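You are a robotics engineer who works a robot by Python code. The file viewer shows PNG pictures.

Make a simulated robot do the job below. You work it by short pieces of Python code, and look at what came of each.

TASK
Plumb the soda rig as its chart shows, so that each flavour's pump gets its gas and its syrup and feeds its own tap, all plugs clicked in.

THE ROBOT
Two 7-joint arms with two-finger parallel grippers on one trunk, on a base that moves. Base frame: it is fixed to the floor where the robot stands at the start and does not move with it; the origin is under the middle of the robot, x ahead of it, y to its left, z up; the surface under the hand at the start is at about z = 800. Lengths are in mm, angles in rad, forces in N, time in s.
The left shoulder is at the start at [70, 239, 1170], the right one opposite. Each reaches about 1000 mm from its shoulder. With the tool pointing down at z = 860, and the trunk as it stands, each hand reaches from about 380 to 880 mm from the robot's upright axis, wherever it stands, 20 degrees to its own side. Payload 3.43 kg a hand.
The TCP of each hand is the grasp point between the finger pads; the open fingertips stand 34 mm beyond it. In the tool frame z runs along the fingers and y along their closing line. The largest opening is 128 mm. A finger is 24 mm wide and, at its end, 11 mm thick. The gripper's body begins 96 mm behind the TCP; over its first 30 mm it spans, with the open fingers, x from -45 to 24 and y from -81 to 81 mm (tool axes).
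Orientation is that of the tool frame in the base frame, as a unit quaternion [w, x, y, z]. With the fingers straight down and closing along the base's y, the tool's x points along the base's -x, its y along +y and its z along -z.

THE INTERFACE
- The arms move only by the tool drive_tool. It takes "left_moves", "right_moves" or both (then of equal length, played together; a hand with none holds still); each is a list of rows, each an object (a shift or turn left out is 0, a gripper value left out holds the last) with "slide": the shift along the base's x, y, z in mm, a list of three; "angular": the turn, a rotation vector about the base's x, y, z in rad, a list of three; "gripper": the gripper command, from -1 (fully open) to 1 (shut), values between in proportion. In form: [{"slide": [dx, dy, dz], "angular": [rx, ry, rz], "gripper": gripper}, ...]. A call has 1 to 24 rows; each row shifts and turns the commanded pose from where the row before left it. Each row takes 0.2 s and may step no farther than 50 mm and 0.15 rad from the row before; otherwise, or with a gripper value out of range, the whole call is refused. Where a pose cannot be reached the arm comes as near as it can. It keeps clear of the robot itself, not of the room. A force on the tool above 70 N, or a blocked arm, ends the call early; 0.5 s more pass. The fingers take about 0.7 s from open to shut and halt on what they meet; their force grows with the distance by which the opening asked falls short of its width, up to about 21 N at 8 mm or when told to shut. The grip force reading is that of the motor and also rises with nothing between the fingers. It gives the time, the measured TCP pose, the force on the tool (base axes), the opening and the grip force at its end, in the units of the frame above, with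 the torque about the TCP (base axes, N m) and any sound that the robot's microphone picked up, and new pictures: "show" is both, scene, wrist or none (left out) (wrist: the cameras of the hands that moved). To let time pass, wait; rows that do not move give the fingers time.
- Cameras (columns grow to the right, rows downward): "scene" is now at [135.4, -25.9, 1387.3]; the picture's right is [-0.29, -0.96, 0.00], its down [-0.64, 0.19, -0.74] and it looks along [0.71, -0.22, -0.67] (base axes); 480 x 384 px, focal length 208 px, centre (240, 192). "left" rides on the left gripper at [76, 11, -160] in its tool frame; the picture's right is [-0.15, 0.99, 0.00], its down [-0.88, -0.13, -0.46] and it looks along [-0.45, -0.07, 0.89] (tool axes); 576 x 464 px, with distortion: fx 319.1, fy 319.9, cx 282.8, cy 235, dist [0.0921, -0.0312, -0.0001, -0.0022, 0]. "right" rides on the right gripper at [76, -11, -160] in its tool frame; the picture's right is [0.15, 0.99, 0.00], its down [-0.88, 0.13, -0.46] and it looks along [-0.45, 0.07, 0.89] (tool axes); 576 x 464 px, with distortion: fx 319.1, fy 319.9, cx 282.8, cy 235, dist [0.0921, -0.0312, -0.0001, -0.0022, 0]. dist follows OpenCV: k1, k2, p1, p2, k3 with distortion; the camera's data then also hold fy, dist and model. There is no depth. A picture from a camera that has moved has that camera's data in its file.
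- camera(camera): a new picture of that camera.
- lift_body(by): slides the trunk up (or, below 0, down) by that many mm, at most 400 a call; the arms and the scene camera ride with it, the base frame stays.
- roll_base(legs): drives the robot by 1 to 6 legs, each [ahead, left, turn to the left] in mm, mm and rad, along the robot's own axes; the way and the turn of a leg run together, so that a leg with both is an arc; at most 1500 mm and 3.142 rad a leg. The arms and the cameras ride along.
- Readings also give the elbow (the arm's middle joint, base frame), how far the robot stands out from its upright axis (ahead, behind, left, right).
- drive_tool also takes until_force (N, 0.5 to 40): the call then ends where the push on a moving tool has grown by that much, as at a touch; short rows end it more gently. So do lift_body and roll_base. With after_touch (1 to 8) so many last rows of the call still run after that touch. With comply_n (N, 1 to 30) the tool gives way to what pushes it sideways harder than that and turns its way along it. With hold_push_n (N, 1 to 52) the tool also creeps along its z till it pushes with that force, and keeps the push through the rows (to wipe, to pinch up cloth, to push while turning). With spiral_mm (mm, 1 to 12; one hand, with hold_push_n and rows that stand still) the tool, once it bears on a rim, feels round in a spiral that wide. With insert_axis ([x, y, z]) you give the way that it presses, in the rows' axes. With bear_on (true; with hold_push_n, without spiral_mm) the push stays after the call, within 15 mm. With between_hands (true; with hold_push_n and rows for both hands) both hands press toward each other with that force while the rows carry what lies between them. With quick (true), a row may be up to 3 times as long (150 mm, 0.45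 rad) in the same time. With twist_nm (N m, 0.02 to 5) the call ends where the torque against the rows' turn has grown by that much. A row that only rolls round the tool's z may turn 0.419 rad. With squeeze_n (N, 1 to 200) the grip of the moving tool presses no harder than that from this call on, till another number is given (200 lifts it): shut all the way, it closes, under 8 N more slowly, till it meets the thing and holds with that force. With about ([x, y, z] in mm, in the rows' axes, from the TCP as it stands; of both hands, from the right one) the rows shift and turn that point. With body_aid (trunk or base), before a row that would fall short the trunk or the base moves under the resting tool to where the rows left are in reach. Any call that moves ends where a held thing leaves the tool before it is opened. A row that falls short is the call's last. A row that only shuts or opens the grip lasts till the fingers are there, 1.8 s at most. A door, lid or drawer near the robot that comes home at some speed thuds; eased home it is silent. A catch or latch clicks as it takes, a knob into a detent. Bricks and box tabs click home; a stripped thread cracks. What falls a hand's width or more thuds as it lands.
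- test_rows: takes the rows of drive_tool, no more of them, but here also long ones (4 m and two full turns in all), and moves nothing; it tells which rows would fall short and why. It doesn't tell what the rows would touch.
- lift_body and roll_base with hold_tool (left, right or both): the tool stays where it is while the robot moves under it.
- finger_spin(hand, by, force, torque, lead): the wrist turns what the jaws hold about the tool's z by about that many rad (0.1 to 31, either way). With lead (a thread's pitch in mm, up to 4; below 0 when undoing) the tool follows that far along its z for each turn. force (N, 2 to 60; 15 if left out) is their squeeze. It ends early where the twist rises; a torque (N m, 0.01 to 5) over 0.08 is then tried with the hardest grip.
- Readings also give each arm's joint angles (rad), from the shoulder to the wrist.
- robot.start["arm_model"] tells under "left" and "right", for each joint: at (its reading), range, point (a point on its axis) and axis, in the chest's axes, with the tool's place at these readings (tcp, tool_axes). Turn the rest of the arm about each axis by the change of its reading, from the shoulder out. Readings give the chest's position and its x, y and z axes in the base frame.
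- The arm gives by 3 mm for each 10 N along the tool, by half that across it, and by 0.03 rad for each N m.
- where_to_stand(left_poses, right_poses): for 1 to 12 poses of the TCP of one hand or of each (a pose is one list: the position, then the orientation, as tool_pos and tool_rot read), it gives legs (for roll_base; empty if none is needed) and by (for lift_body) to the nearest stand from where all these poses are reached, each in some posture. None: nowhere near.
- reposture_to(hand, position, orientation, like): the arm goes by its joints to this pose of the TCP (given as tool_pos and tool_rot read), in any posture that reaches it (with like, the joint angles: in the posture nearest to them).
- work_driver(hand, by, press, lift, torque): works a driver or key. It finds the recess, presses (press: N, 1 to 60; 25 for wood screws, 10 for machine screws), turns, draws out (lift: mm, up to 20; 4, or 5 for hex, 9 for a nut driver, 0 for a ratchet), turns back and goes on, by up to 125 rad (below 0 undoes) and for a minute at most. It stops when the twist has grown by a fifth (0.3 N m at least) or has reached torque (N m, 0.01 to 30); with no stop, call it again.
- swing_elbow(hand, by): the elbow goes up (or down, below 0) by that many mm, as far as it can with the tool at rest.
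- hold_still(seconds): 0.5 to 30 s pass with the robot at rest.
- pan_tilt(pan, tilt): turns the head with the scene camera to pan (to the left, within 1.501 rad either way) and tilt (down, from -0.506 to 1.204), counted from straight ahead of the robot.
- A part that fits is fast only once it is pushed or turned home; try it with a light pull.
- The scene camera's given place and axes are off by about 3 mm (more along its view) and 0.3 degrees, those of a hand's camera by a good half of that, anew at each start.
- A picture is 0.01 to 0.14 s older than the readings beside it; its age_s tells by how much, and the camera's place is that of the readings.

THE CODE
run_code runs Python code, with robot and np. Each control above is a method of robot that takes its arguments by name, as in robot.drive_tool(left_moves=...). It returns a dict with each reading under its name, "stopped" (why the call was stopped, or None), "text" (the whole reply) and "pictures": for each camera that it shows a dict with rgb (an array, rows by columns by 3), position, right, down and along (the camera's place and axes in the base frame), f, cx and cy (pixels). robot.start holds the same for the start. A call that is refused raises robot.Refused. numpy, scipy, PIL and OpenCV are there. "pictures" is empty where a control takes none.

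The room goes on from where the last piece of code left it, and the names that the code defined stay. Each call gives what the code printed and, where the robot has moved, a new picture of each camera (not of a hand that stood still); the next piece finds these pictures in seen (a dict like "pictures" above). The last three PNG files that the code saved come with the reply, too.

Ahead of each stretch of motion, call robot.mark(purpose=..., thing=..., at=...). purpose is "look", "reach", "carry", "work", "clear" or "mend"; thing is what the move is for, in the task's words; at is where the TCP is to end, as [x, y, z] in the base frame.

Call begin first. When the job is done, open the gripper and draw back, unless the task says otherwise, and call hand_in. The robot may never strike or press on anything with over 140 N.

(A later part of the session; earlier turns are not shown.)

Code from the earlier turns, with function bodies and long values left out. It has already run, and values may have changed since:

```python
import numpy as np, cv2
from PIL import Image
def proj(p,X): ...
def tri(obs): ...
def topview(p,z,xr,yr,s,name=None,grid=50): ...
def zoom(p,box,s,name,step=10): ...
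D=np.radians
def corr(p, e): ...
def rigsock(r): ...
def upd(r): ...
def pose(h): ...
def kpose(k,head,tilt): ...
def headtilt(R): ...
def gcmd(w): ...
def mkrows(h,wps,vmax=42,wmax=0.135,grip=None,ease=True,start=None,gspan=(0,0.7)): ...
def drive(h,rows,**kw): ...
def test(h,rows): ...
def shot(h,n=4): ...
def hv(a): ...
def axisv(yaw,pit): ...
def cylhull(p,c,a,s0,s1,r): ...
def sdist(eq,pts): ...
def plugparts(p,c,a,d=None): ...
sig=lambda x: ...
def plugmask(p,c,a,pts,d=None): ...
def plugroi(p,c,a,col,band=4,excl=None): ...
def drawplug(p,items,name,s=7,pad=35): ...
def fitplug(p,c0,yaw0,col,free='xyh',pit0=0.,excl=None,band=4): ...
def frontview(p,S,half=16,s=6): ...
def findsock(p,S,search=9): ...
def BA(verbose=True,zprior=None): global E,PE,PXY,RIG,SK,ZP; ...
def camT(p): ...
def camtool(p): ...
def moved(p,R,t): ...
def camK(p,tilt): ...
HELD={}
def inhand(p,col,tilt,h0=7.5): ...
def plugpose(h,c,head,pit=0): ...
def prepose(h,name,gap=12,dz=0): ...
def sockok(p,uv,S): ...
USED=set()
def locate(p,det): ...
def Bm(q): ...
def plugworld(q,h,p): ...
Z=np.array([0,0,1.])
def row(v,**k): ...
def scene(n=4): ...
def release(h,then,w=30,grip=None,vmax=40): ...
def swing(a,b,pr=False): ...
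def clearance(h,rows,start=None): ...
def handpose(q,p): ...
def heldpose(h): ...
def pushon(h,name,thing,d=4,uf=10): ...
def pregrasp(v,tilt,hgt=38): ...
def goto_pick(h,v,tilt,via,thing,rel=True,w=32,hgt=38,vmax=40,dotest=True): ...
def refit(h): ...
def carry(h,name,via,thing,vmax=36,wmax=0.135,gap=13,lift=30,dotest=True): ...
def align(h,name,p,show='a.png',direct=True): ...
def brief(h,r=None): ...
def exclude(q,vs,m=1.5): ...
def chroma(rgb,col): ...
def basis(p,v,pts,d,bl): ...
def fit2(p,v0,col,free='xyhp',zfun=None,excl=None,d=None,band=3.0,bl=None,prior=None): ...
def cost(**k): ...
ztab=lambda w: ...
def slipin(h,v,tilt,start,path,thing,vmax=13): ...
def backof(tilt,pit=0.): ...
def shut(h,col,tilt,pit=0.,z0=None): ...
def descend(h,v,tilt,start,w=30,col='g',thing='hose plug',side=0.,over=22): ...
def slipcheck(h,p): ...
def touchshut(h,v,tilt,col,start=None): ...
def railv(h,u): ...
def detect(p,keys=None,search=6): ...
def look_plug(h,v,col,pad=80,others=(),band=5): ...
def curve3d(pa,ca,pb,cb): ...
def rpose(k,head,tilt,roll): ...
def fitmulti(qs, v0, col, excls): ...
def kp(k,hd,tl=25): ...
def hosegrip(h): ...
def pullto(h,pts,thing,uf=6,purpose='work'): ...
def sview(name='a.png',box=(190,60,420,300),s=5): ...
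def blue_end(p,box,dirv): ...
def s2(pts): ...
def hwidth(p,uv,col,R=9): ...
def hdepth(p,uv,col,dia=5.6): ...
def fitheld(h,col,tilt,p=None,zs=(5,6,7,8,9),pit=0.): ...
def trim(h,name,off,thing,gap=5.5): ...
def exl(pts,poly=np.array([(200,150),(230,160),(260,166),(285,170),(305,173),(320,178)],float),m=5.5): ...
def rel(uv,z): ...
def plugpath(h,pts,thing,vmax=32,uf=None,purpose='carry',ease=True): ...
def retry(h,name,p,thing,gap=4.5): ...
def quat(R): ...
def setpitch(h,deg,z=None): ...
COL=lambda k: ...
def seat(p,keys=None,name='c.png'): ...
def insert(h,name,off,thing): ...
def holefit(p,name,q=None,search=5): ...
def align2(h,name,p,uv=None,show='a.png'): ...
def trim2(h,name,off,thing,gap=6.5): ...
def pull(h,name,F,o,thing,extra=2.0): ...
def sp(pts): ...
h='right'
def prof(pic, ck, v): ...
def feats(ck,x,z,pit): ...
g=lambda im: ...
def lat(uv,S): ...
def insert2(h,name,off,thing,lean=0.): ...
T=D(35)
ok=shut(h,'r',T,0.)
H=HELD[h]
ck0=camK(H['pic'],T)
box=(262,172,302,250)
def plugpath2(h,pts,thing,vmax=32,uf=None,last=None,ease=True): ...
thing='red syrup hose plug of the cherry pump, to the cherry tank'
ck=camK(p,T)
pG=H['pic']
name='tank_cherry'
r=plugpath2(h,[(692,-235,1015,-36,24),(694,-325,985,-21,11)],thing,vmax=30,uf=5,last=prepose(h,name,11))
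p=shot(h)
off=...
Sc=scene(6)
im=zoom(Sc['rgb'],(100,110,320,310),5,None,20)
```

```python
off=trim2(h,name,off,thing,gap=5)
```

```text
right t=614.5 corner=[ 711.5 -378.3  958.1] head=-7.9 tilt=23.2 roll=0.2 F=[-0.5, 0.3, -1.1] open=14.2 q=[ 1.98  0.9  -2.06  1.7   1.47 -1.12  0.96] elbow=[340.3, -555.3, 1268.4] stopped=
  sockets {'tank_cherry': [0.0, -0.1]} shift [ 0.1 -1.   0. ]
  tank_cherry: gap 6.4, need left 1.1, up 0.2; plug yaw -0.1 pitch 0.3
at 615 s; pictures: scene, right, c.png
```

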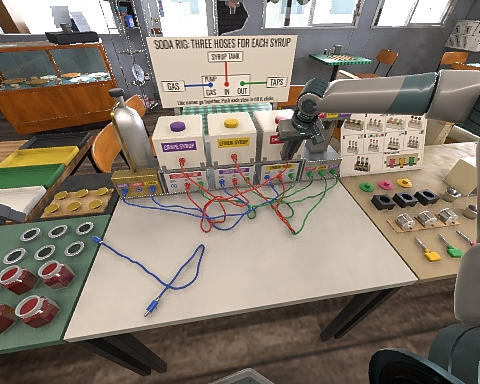

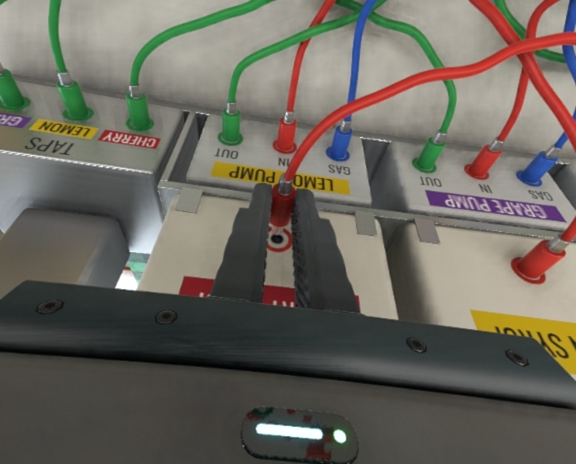

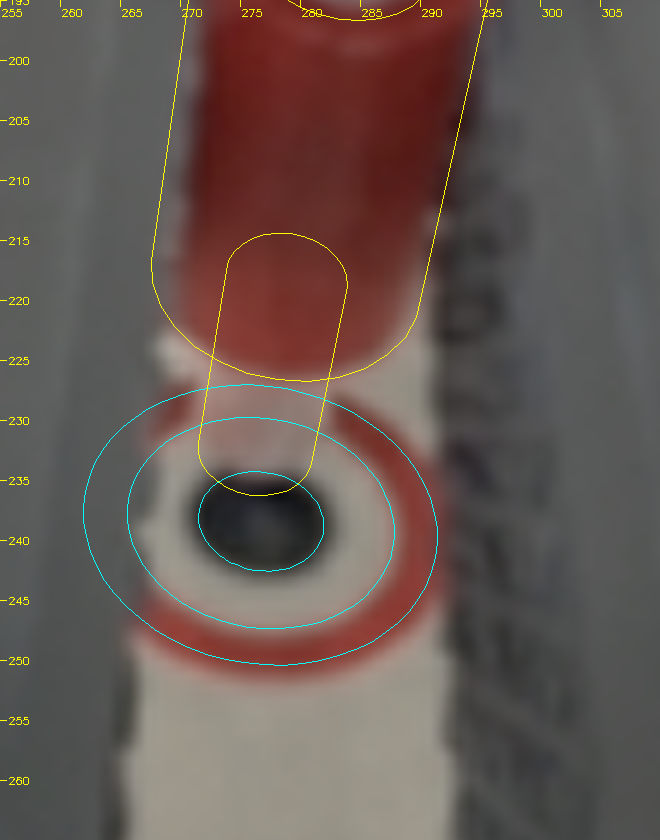

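```python
ok=insert(h,name,off,thing);print(ok,len(USED))
```

```text
right t=617.5 corner=[ 733.8 -380.9  958.1] head=-8.3 tilt=22.5 roll=-0.3 F=[1.5, -2.4, 2.3] open=14.4 q=[ 1.96  0.86 -2.07  1.6   1.51 -1.12  0.9 ] elbow=[353.6, -544.1, 1272.0] stopped=stopped in row 10 (right hand): the force on the tool changed by as much as was asked; the
   extra {'heard': 'snap'}
  sockets {} shift [0. 0. 0.]
  tank_cherry: gap -14.8, need left 0.2, up 1.1; plug yaw -0.2 pitch -0.6
  heard snap push -1.8
right t=618.5 corner=[ 733.8 -380.8  957.7] head=-8.3 tilt=23.3 roll=-0.2 F=[2.5, -0.6, -0.1] open=14.4 q=[ 1.96  0.86 -2.07  1.62  1.49 -1.11  0.92] elbow=[351.8, -544.3, 1271.1] stopped=stopped in row 2 (right hand): the force on the tool changed by as much as was asked; the 
  sockets {} shift [0. 0. 0.]
  tank_cherry: gap -13.6, need left -0.2, up 1.1; plug yaw -0.4 pitch 0.3
  pull 2.6 N, moved out 1.3 heard None force stop True
False 15
at 619 s; pictures: scene, right, a.png
```

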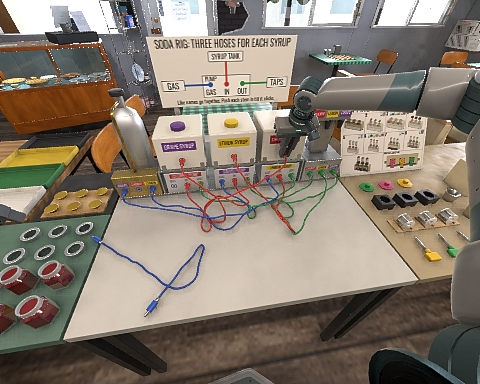

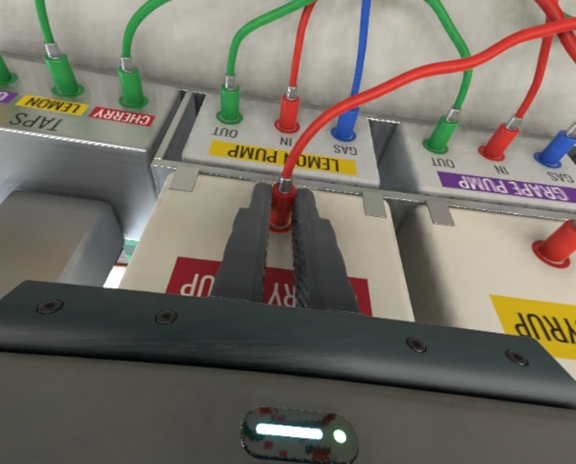

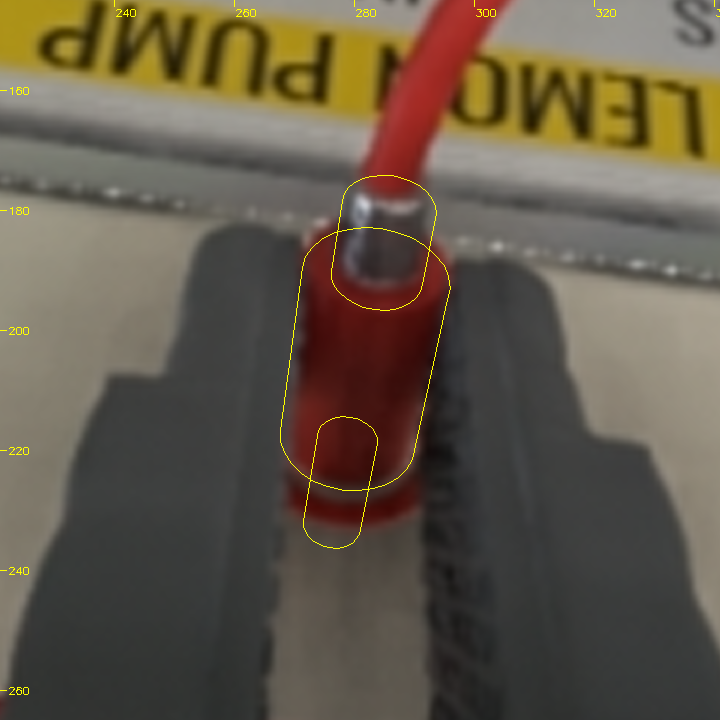

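```python
USED.add('tank_cherry')
pl=shot('left',6);ql=locate(pl,detect(pl));Sc=scene(8)
Image.fromarray(zoom(pl['rgb'],(170,60,310,200),7,None,10)).save('a.png')
Image.fromarray(zoom(Sc['rgb'],(55,205,135,275),12,None,10)).save('b.png')
topview(ql,803,(580,800),(220,440),4,'c.png',grid=20)
```

```text
sockets {'cherry_gas': [0.1, 0.0], 'gas_cherry': [0.0, -0.2]} shift [ 0.8 -0.9  0.4]
at 619 s; pictures: a.png, b.png, c.png
```

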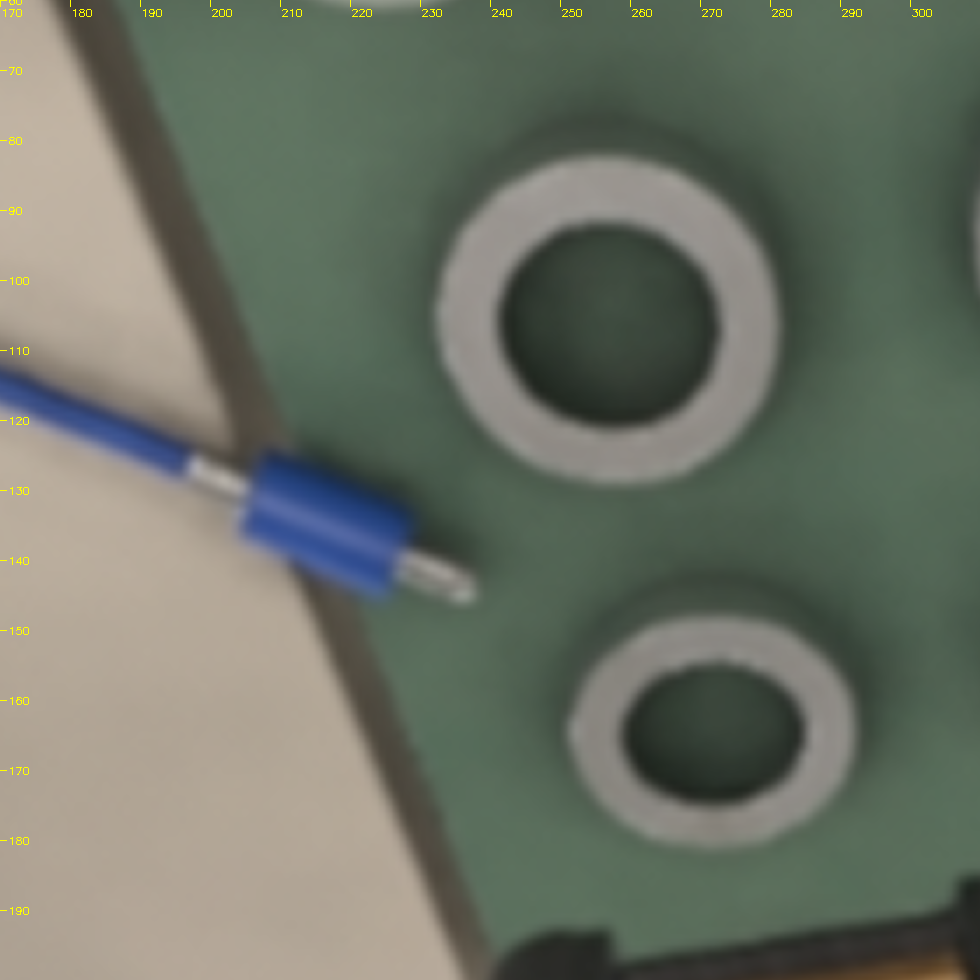

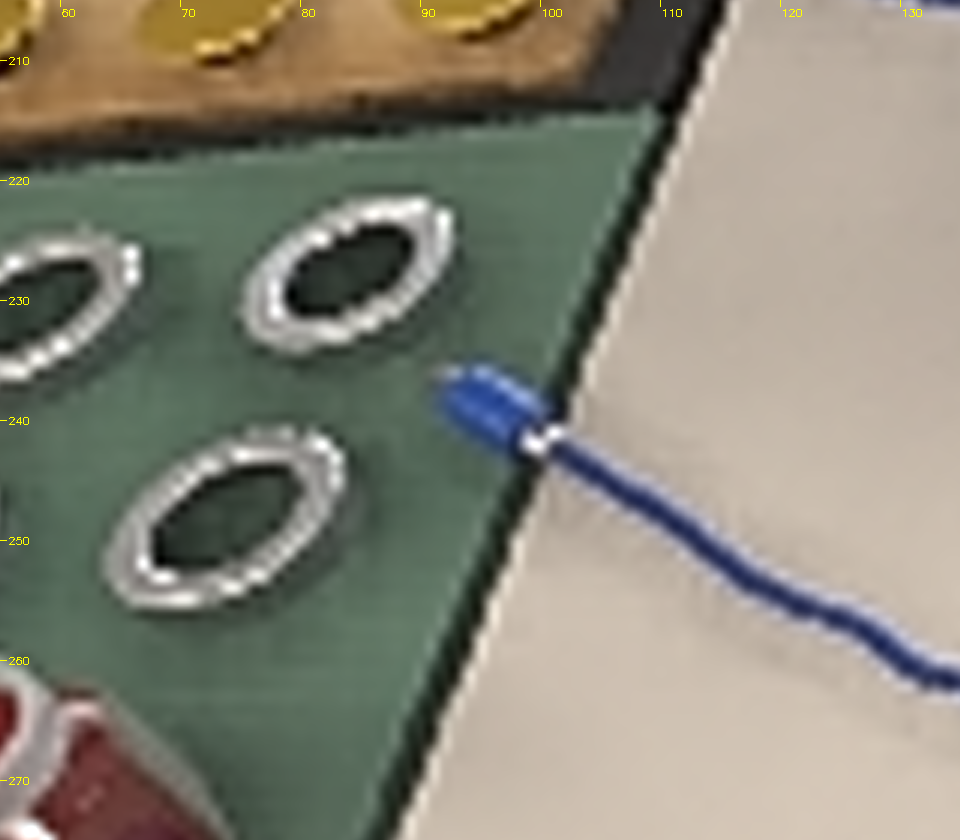

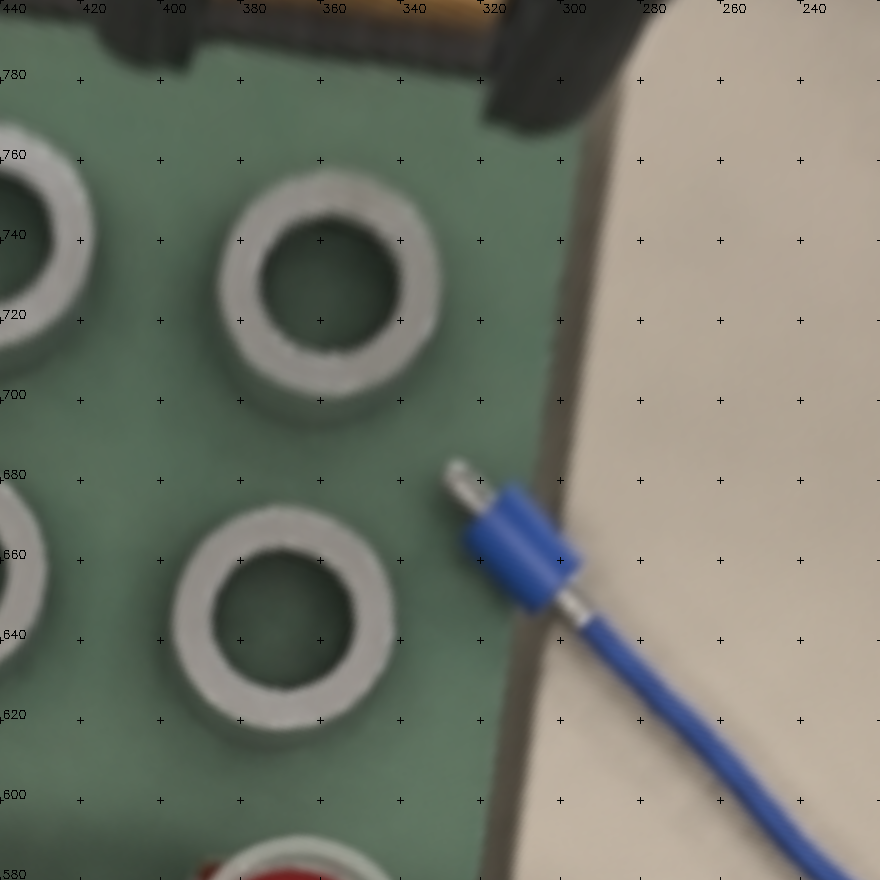

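```python
print('plug',tri([(ql,np.array([216.3,134.7])),(Sc,np.array([95.8,238.8]))]))
print('ring1',tri([(ql,np.array([256.8,105.8])),(Sc,np.array([73.8,248.0]))]))
print('ring2',tri([(ql,np.array([271.7,164.5])),(Sc,np.array([84.0,227.6]))]))
print('jar',tri([(ql,np.array([221,25.])),(Sc,np.array([49.5,267.5]))]))
vL,e=fitplug(ql,[660,309,807.9],D(44),'b');vL,e=fit2(ql,vL,'b',zfun=ztab);print(vL[:3],np.degrees(vL[3:]),e)
topview(Sc,805,(330,620),(-60,260),3.2,'a.png',grid=20)
vS,e=fitplug(Sc,[395,135,807.9],D(140),'b');print(vS[:3],np.degrees(vS[3:]),e)
```

```text
plug (array([658.2184134 , 312.02210249, 811.02342736]), [array([0.1, 0.7]), array([-0. ,  0.2])])
ring1 (array([639.49501876, 371.05350324, 811.64160182]), [array([0. , 0.4]), array([-0. ,  0.1])])
ring2 (array([720.76161935, 359.86117476, 812.00400294]), [array([0., 0.]), array([-0.,  0.])])
jar (array([543.44850252, 379.67544713, 864.70175911]), [array([-0. ,  1.9]), array([-0.3,  0.5])])
[658.82407536 310.96914022 808.23562037] [43.26049656  1.57753147] 0.08236117402605336
[393.18243359 133.94869216 807.9       ] [140.09121632   0.        ] 0.23895886794938334
at 619 s; pictures: a.png
```

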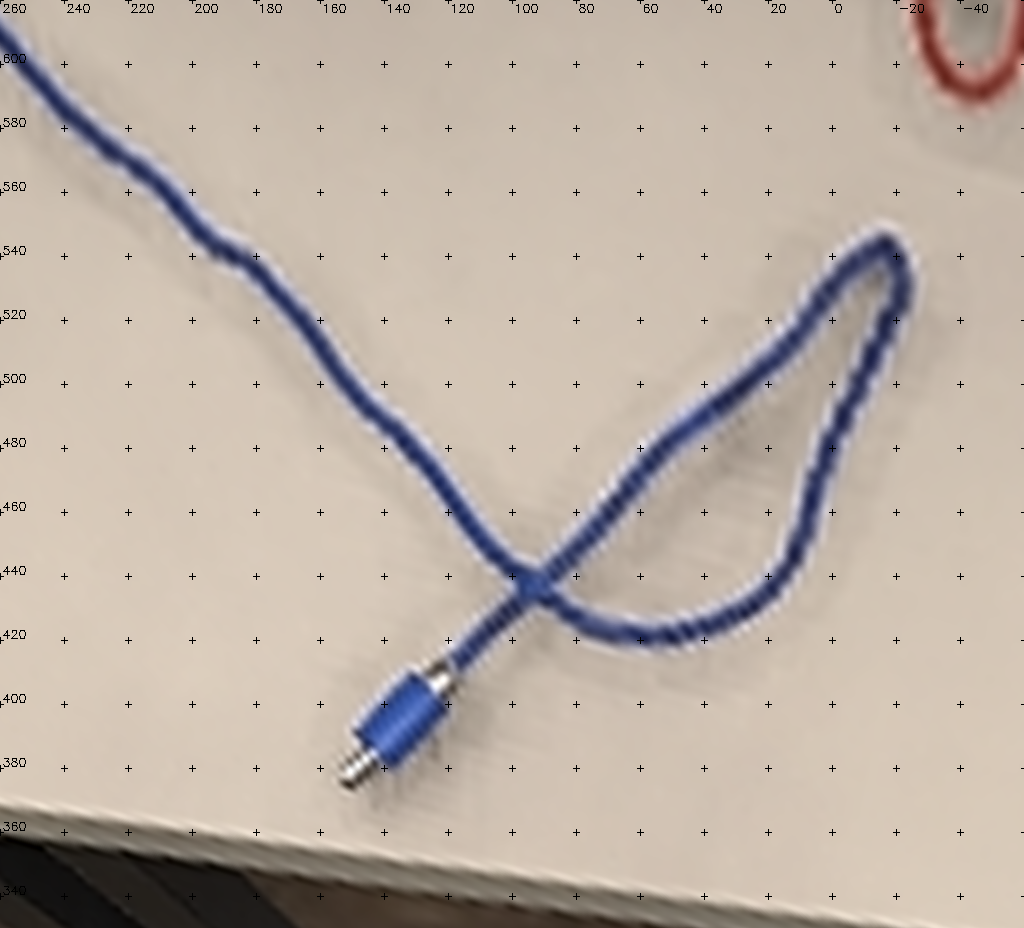

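```python
h='right';tp=kpose((600,-410,1060),D(-8),D(30))
rows=release(h,[kpose((690,-382,1020),D(-8),D(25)),tp],w=32);test(h,rows)
robot.mark(purpose='clear',thing='red plug in the cherry tank',at=[float(x) for x in tp[0]]);drive(h,rows)
pr=shot(h,4);seat(pr)
h='left';T=D(25);vL[4]=0;thingB='blue gas hose plug for the cherry line'
r=goto_pick(h,vL,T,[(625,330,920,30,25)],thingB,rel=False,w=26,hgt=42)
vb,e,hp,q=look_plug(h,vL,'b',pad=110)
```

```text
test: every row is in reach
right t=620.8 corner=[ 598.1 -407.6 1059.7] head=-7.7 tilt=29.9 roll=0.0 F=[-0.4, -0.1, -0.6] open=31.3 q=[ 2.26  1.18 -2.04  2.08  1.43 -1.32  1.03] elbow=[225.0, -624.3, 1282.2] stopped=
  sockets {} shift [0. 0. 0.]
9 rows
  body clear of rig face 140, of table 155
test: every row is in reach
left t=623.4 corner=[648.2 302.7 842.3] head=43.3 tilt=24.9 roll=0.2 F=[-0.2, 0.1, -0.7] open=26.1 q=[ 1.5   0.78 -1.7   1.89 -2.09  1.56 -1.23] elbow=[397.5, 517.1, 1145.0] stopped=
  sockets {} shift [0. 0. 0.]
  plug [657.1 308.5 809.9] heading, pitch [46.9 10.1] fit 0.064
at 623 s; pictures: scene, right, left, c.png, b.png
```

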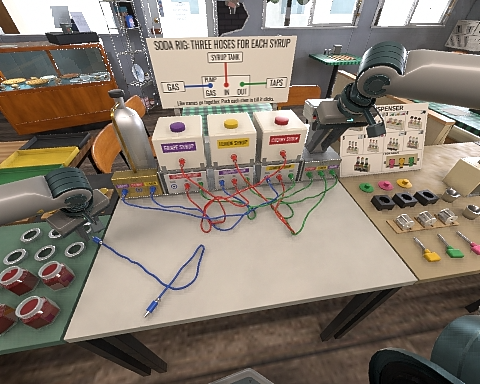

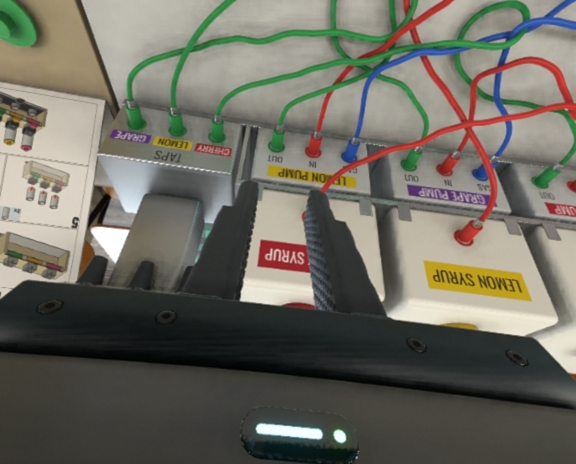

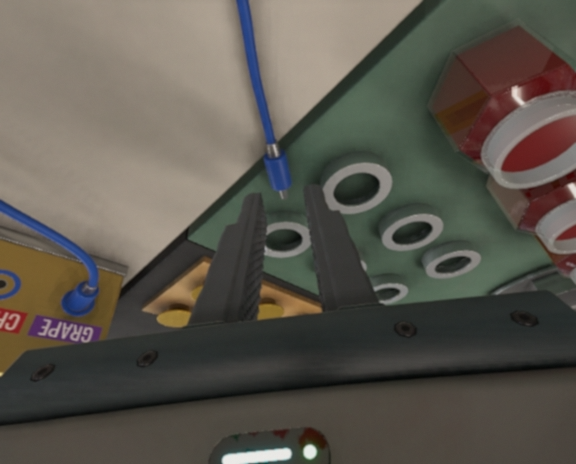

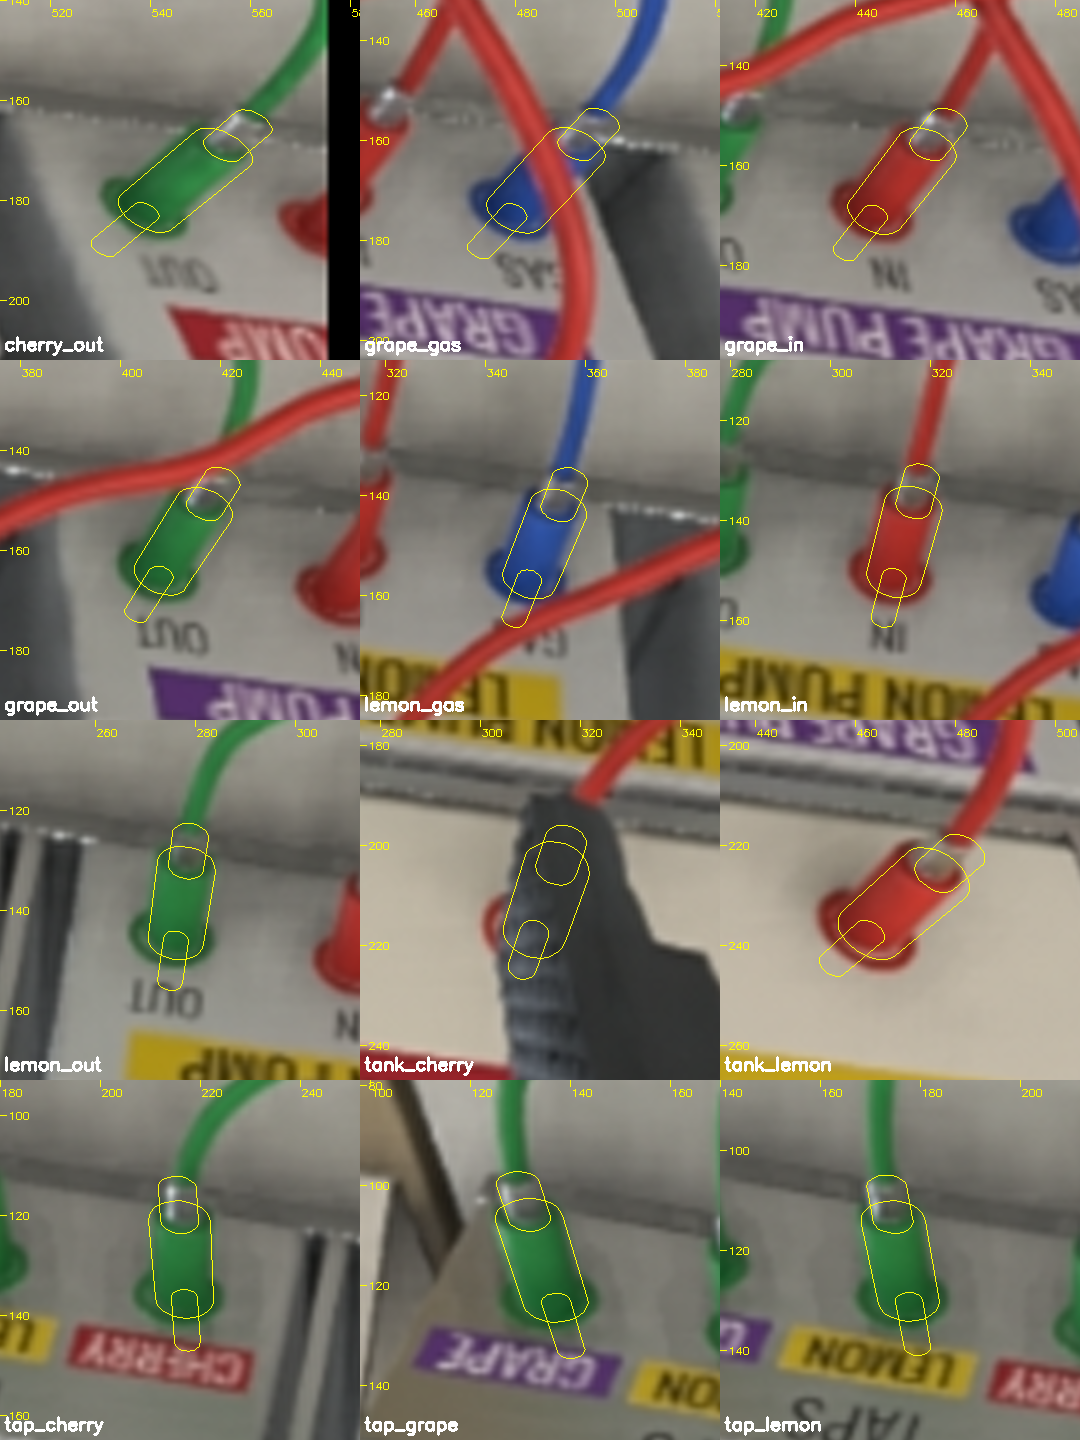

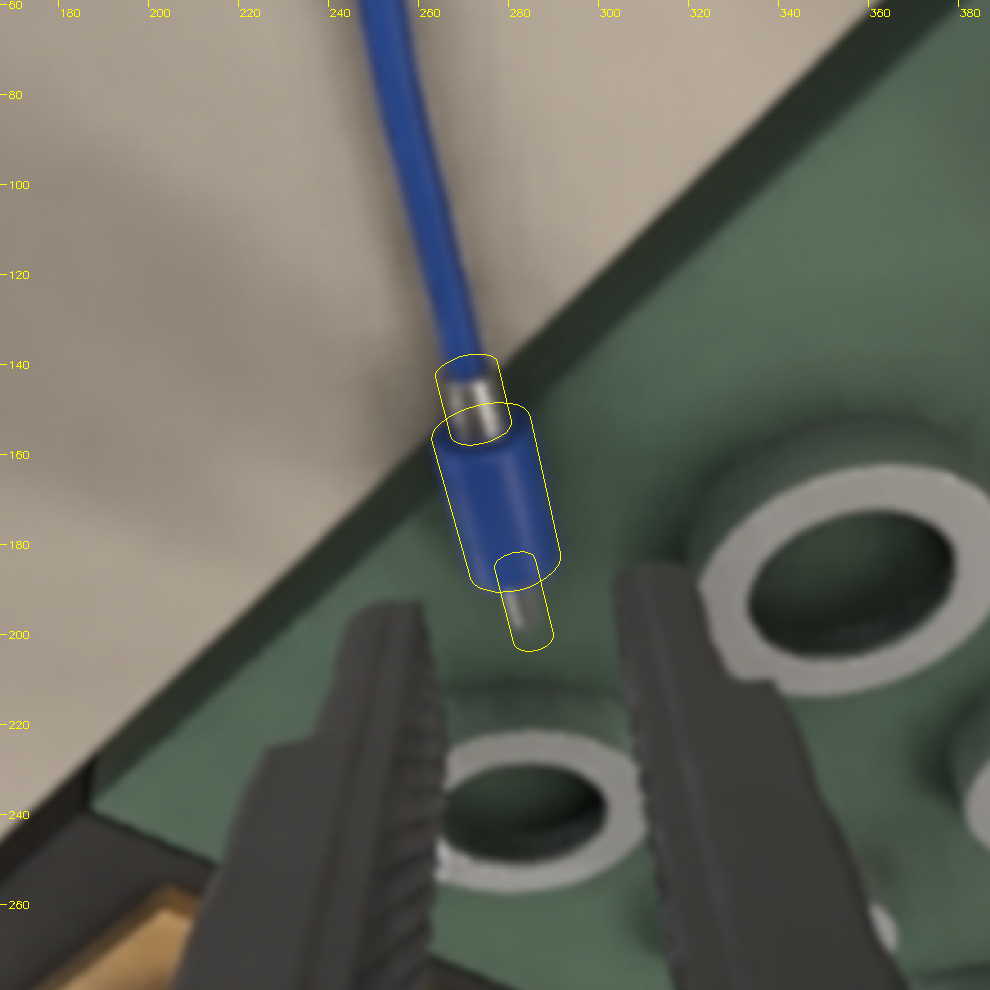

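```python
for pit in (0,3,6,10):
    out=[]
    for cam in (ql,q):
        v0=np.r_[658.5,310.5,ztab([0,0,0,0,D(pit)]),D(44.5),D(pit)]
        v1,e=fit2(cam,v0,'b',free='xy',band=1.5);out.append((v1,e))
    v1=out[1][0];a=axisv(v1[3],v1[4]);u=Z-a*(a@Z);u/=np.linalg.norm(u);c=v1[:3]
    F_=[proj(q,x)[1] for x in (c-a*22.2+u*4.8,c-a*12.5+u*7.8,c+a*12.5+u*7.8,c+a*28+u*3.5)]
    print(pit,[(o[0][:3].round(1),round(o[1],3)) for o in out],np.round(F_,1))
Image.fromarray(zoom(g(q['rgb']),(255,132,300,210),13,None,5)).save('a.png')
```

```text
0 [(array([658.9, 310.9, 807.9]), 0.093), (array([658. , 309. , 807.9]), 0.155)] [147.9 162.5 188.9 199.3]
3 [(array([658.7, 311.1, 808.5]), 0.088), (array([657.6, 308.6, 808.5]), 0.126)] [146.5 161.4 189.2 200.5]
6 [(array([658.5, 311.5, 809.1]), 0.094), (array([657.5, 308.4, 809.1]), 0.108)] [145.5 160.6 189.7 201.9]
10 [(array([658.6, 312.1, 809.9]), 0.096), (array([657.3, 308.3, 809.9]), 0.104)] [144.2 159.6 190.3 203.7]
at 623 s; pictures: a.png
```

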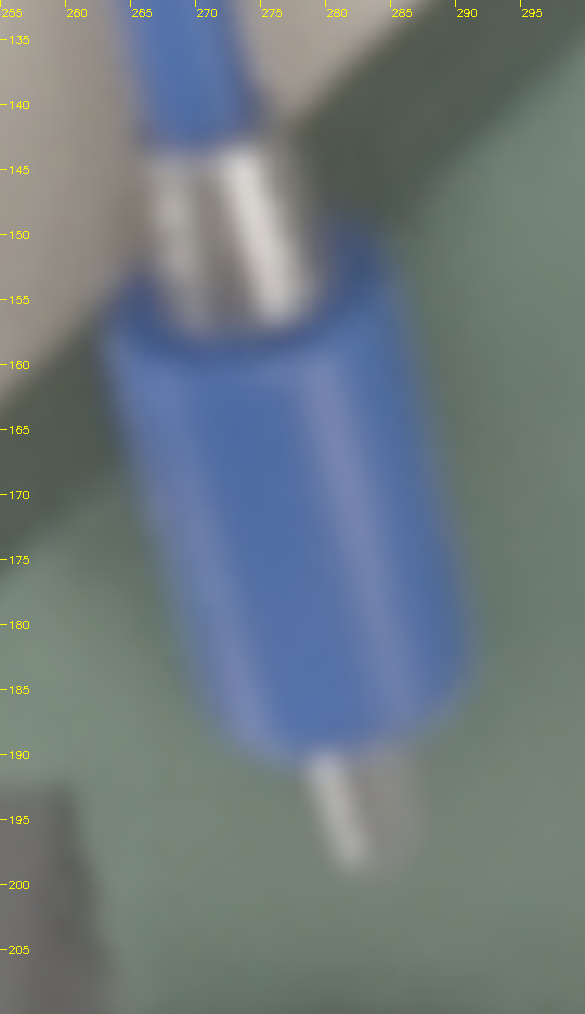

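```python
T=D(30);vb=np.array([657.6,308.7,808.6,D(45),D(7)]);print(backof(T,D(7)))
ok=descend(h,vb,T,hp,w=25,col='b',thing=thingB);print(ok,HELD[h]['v'])
```

```text
13.592116482858568
  body clear of rig face 143, of table 111
left t=624.7 corner=[649.2 299.1 805. ] head=45.0 tilt=30.3 roll=-0.2 F=[0.5, 0.5, 0.3] open=24.9 q=[ 1.44  0.74 -1.74  1.9  -2.23  1.58 -1.11] elbow=[403.7, 505.1, 1124.4] stopped=
left t=626.4 corner=[649.6 298.4 800.1] head=45.0 tilt=30.3 roll=-0.0 F=[0.3, 0.6, 2.8] open=25.3 q=[ 1.44  0.73 -1.75  1.89 -2.24  1.57 -1.11] elbow=[402.3, 504.1, 1119.9] stopped=stopped in row 5 (left hand): the force on the tool changed by as much as was asked; the c
left t=627.0 corner=[649.4 298.3 800.3] head=45.0 tilt=30.1 roll=-0.3 F=[-0.3, 1.0, 3.2] open=14.1 q=[ 1.44  0.74 -1.75  1.89 -2.24  1.57 -1.11] elbow=[404.2, 504.9, 1119.7] stopped=
in hand (from corner): [12.9  -0.15  9.14] pitch 7.0 fit 0.109 | free [12.9 -0.2  9.1] [-0.3  6.8] 0.109
True [12.89569011 -0.08892539  9.14010752  0.          0.12217305]
at 627 s; pictures: scene, left, a.png
```

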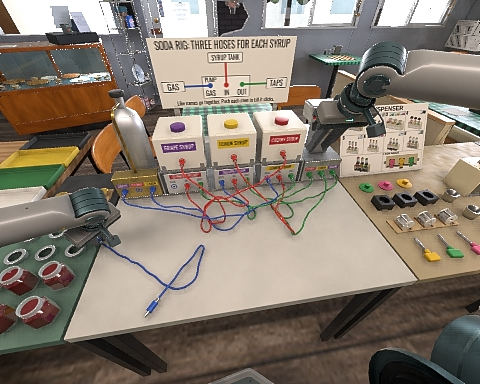

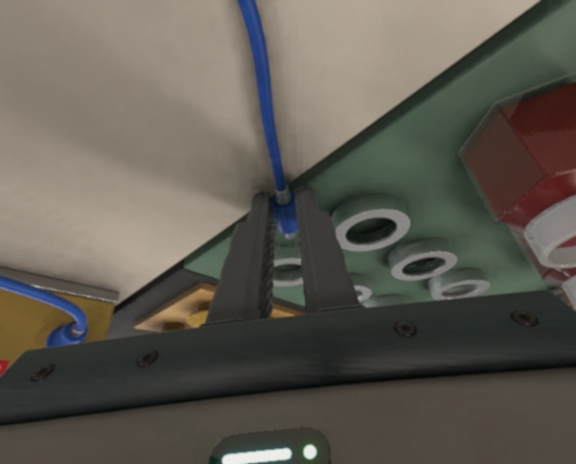

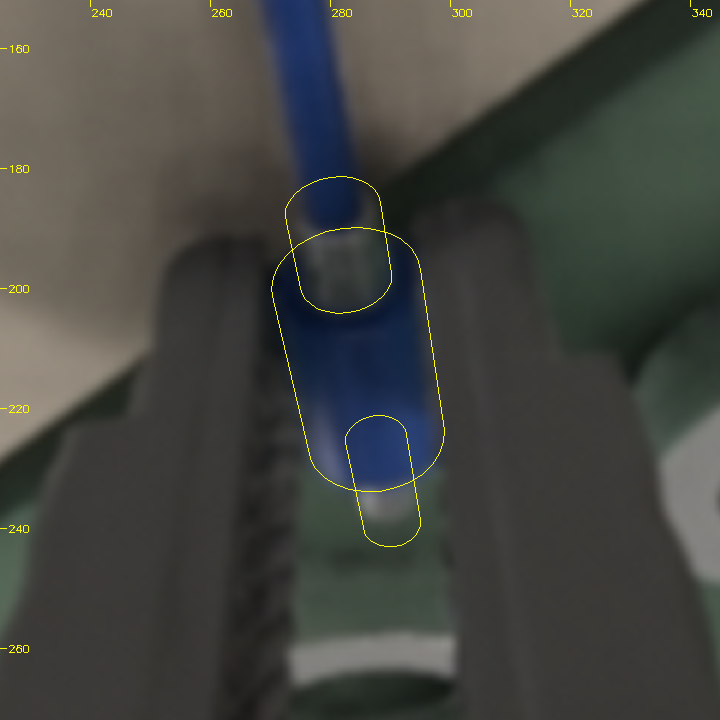

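```python
H=HELD[h];pG=H['pic'];ck0=camK(pG,T)
for pit in (0,3,5,7):
    v1,e=fit2(ck0,[13,0,8.2,0,D(pit)],'b',free='xy',band=1.5);print(pit,v1[:3].round(1),round(e,3),feats(ck0,v1[0],8.2,D(pit)).round(1))
boxL=(265,174,305,252);Image.fromarray(zoom(g(pG['rgb']),boxL,13,None,5)).save('a.png')
```

```text
0 [14.1 -0.1  8.2] 0.17 [196.3 210.3 190.7 232.5 239.1]
3 [14.  -0.2  8.2] 0.135 [194.5 208.9 190.3 232.9 240.6]
5 [14.  -0.2  8.2] 0.116 [193.3 208.1 190.1 233.1 241.6]
7 [14.2 -0.2  8.2] 0.107 [192.4 207.5 190.1 233.5 242.7]
at 627 s; pictures: a.png
```

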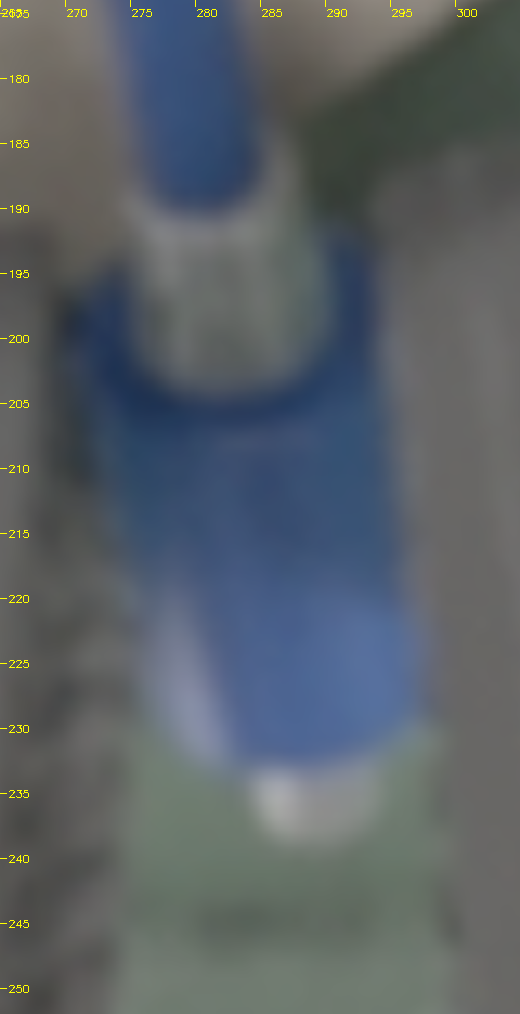

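```python
H['v']=np.array([14.0,-0.1,8.3,0,D(6)]);H['v2']=H['v'].copy()
name='gas_cherry';thing='blue gas hose plug, to the manifold CHERRY socket'
c,hd=heldpose(h)
r=plugpath2(h,[(c[0]-2,c[1]-3,845,45,6),(690,262,890,26,4),(772,194,888,-3,1)],thing,vmax=30,last=prepose(h,name,11))
p=shot(h);Image.fromarray(np.hstack([zoom(g(pG['rgb']),boxL,13,None,5),zoom(g(p['rgb']),boxL,13,None,5)])).save('b.png')
off=align2(h,name,p)
```

```text
11 rows
  body clear of rig face 55, of table 119
test: every row is in reach
left t=629.7 corner=[782.1 185.9 840.6] head=-7.7 tilt=23.8 roll=0.1 F=[1.0, -0.2, -0.4] open=14.0 q=[ 1.5   0.56 -1.67  1.46 -1.93  1.14 -2.28] elbow=[446.6, 438.7, 1143.7] stopped=
  sockets {'cherry_gas': [0.1, 0.1], 'gas_cherry': [-0.1, -0.0]} shift [-0.3  0.6  0.7]
  gas_cherry: gap 11.4, need left -1.5, up 2.0; plug yaw 0.1 pitch -0.1
at 630 s; pictures: scene, left, b.png, a.png
```

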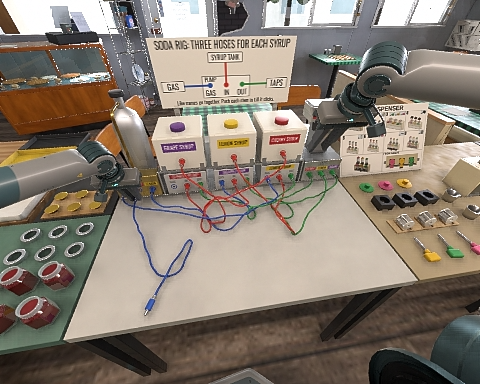

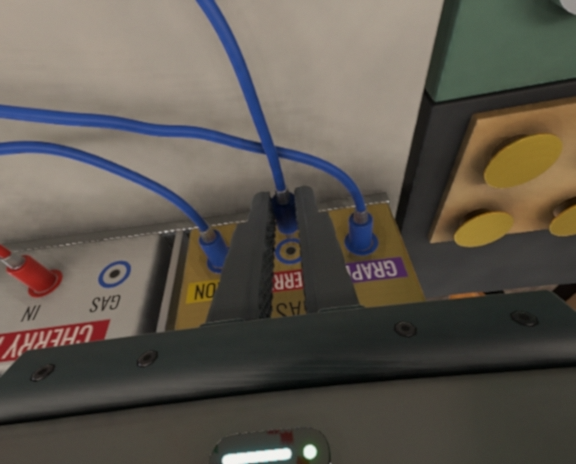

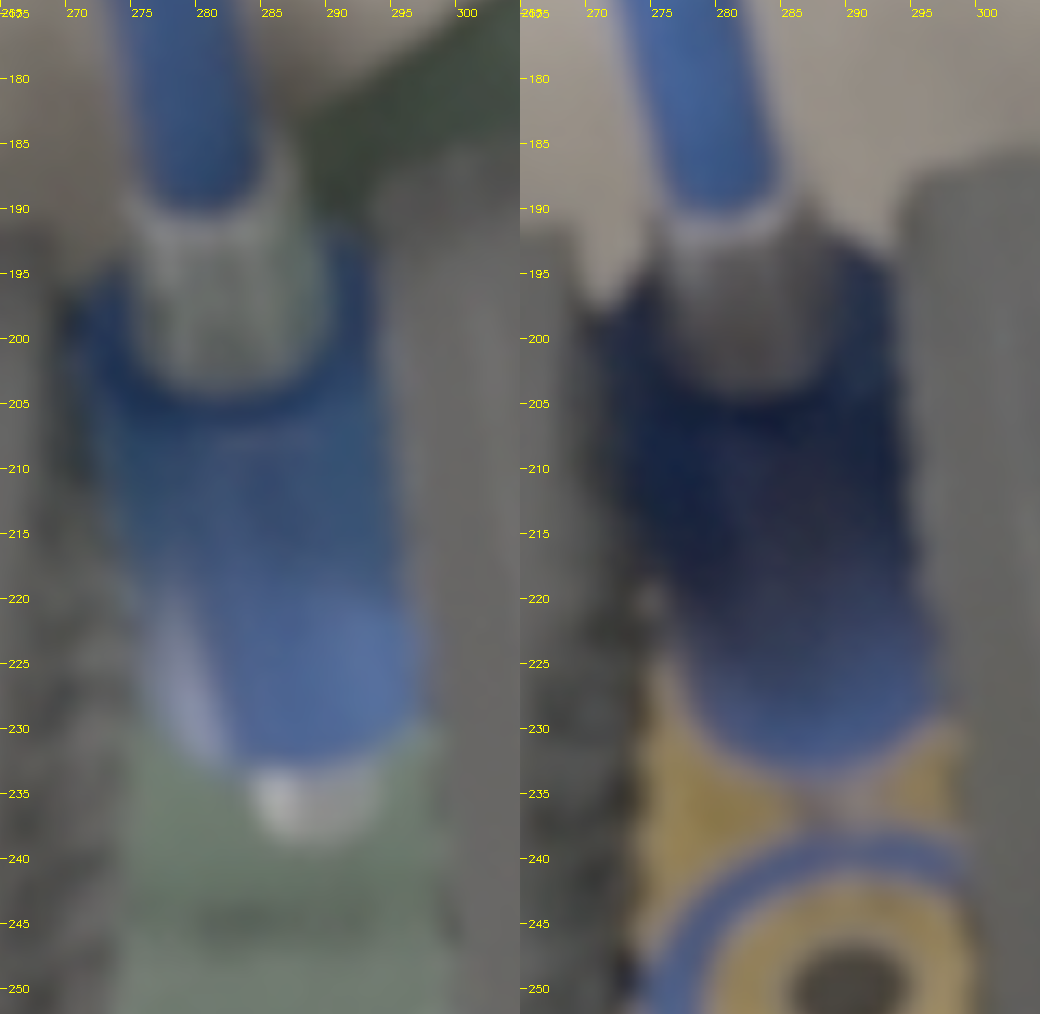

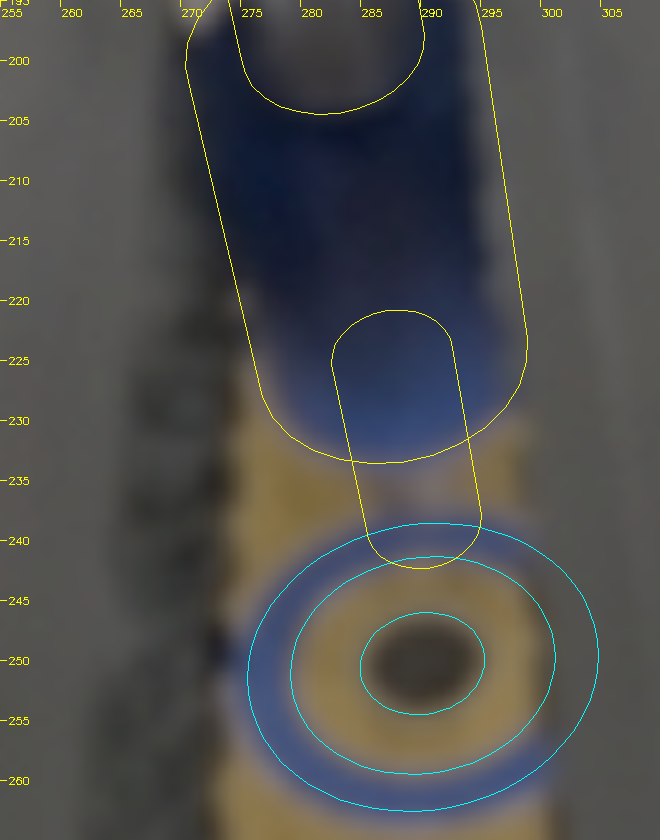

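```python
off=trim2(h,name,off,thing,gap=5)
```

```text
left t=630.6 corner=[788.5 183.8 843.2] head=-7.7 tilt=23.8 roll=0.1 F=[0.9, 0.6, -0.3] open=14.0 q=[ 1.51  0.55 -1.66  1.43 -1.92  1.14 -2.3 ] elbow=[451.8, 436.5, 1146.2] stopped=
  sockets {'cherry_gas': [0.0, 0.1], 'gas_cherry': [-0.0, -0.1]} shift [-0.3 -0.3  0.1]
  gas_cherry: gap 3.8, need left -0.5, up -0.4; plug yaw 0.1 pitch -0.1
at 631 s; pictures: scene, left, c.png
```

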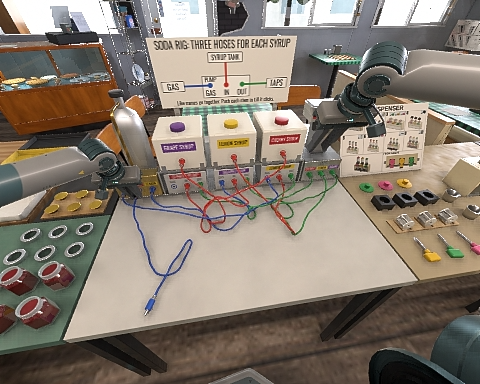

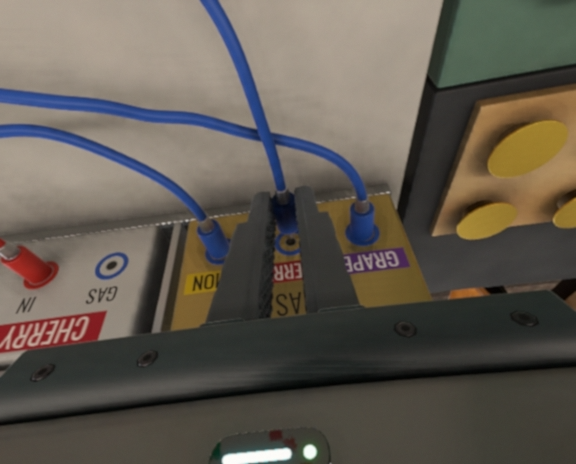

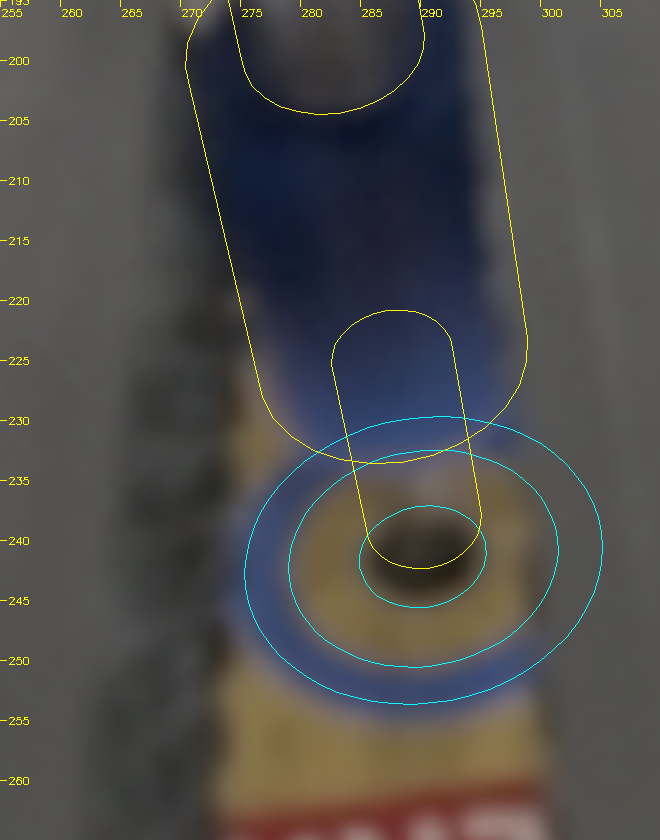

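```python
ok=insert(h,name,off,thing);print(ok,len(USED))
```

```text
left t=633.2 corner=[808.3 180.7 841.7] head=-7.7 tilt=22.5 roll=0.2 F=[-18.9, 3.5, 3.5] open=14.2 q=[ 1.5   0.49 -1.66  1.3  -1.87  1.14 -2.39] elbow=[462.6, 413.8, 1141.8] stopped=
   extra {'heard': 'snap'}
  sockets {'cherry_gas': [0.0, 0.0]} shift [0.3 0.1 0.2]
  gas_cherry: gap -15.3, need left -0.3, up 0.8; plug yaw 0.1 pitch -1.4
  heard snap push 19.2
left t=634.9 corner=[809.4 180.7 841.7] head=-7.7 tilt=24.2 roll=0.2 F=[5.7, -0.5, -0.6] open=14.1 q=[ 1.5   0.51 -1.66  1.35 -1.91  1.13 -2.34] elbow=[457.5, 419.4, 1141.5] stopped=
  sockets {'cherry_gas': [0.0, 0.0]} shift [0.6 0.6 0.3]
  gas_cherry: gap -16.0, need left -0.1, up 0.6; plug yaw 0.1 pitch 0.3
  pull 5.7 N, moved out -0.7 heard None force stop False
True 17
at 635 s; pictures: scene, left, a.png
```

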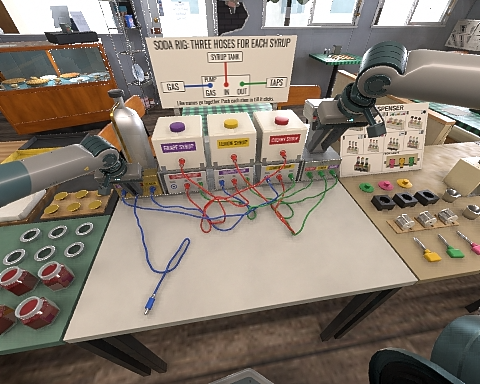

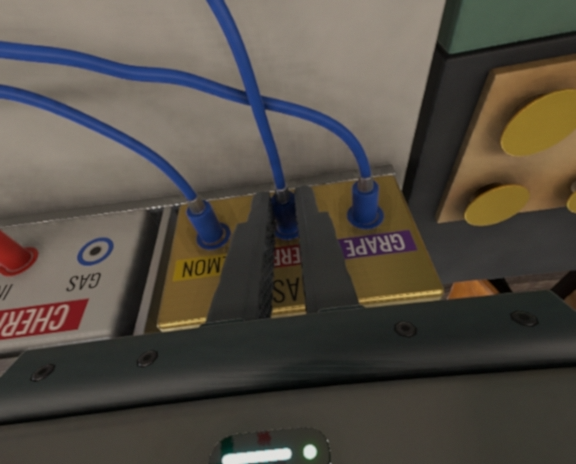

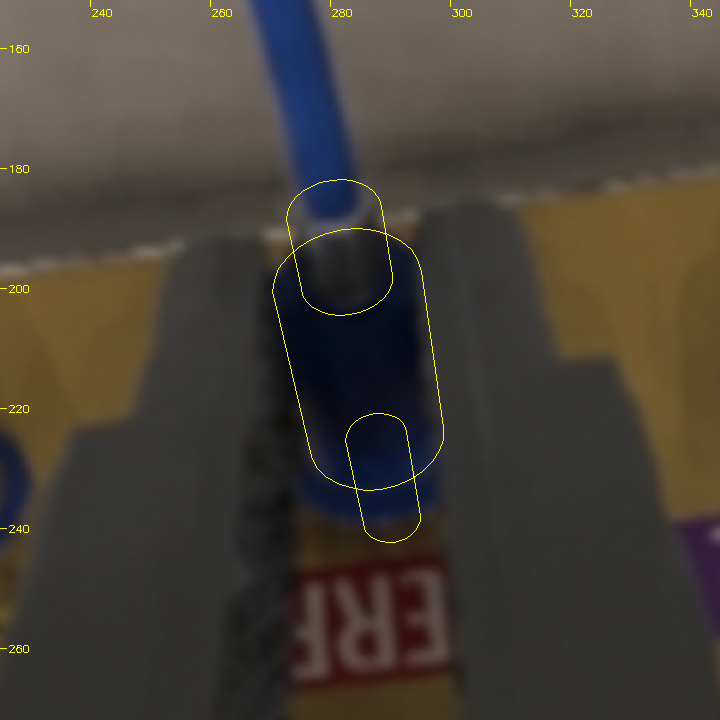

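```python
Sc=scene(8);topview(Sc,805,(330,860),(-60,280),2.0,'a.png',grid=20)
vS,e=fitplug(Sc,[400,140,807.9],D(145),'b');vS,e=fitplug(Sc,vS[:3],vS[3],'b');print(vS[:3],np.degrees(vS[3:]),e)
drawplug(Sc,[(vS[:3],axisv(vS[3],0))],'b.png',s=10,pad=35)
```

```text
[404.14007505 138.81704885 807.9       ] [155.30053544   0.        ] 0.23234008768472594
at 635 s; pictures: a.png, b.png
```

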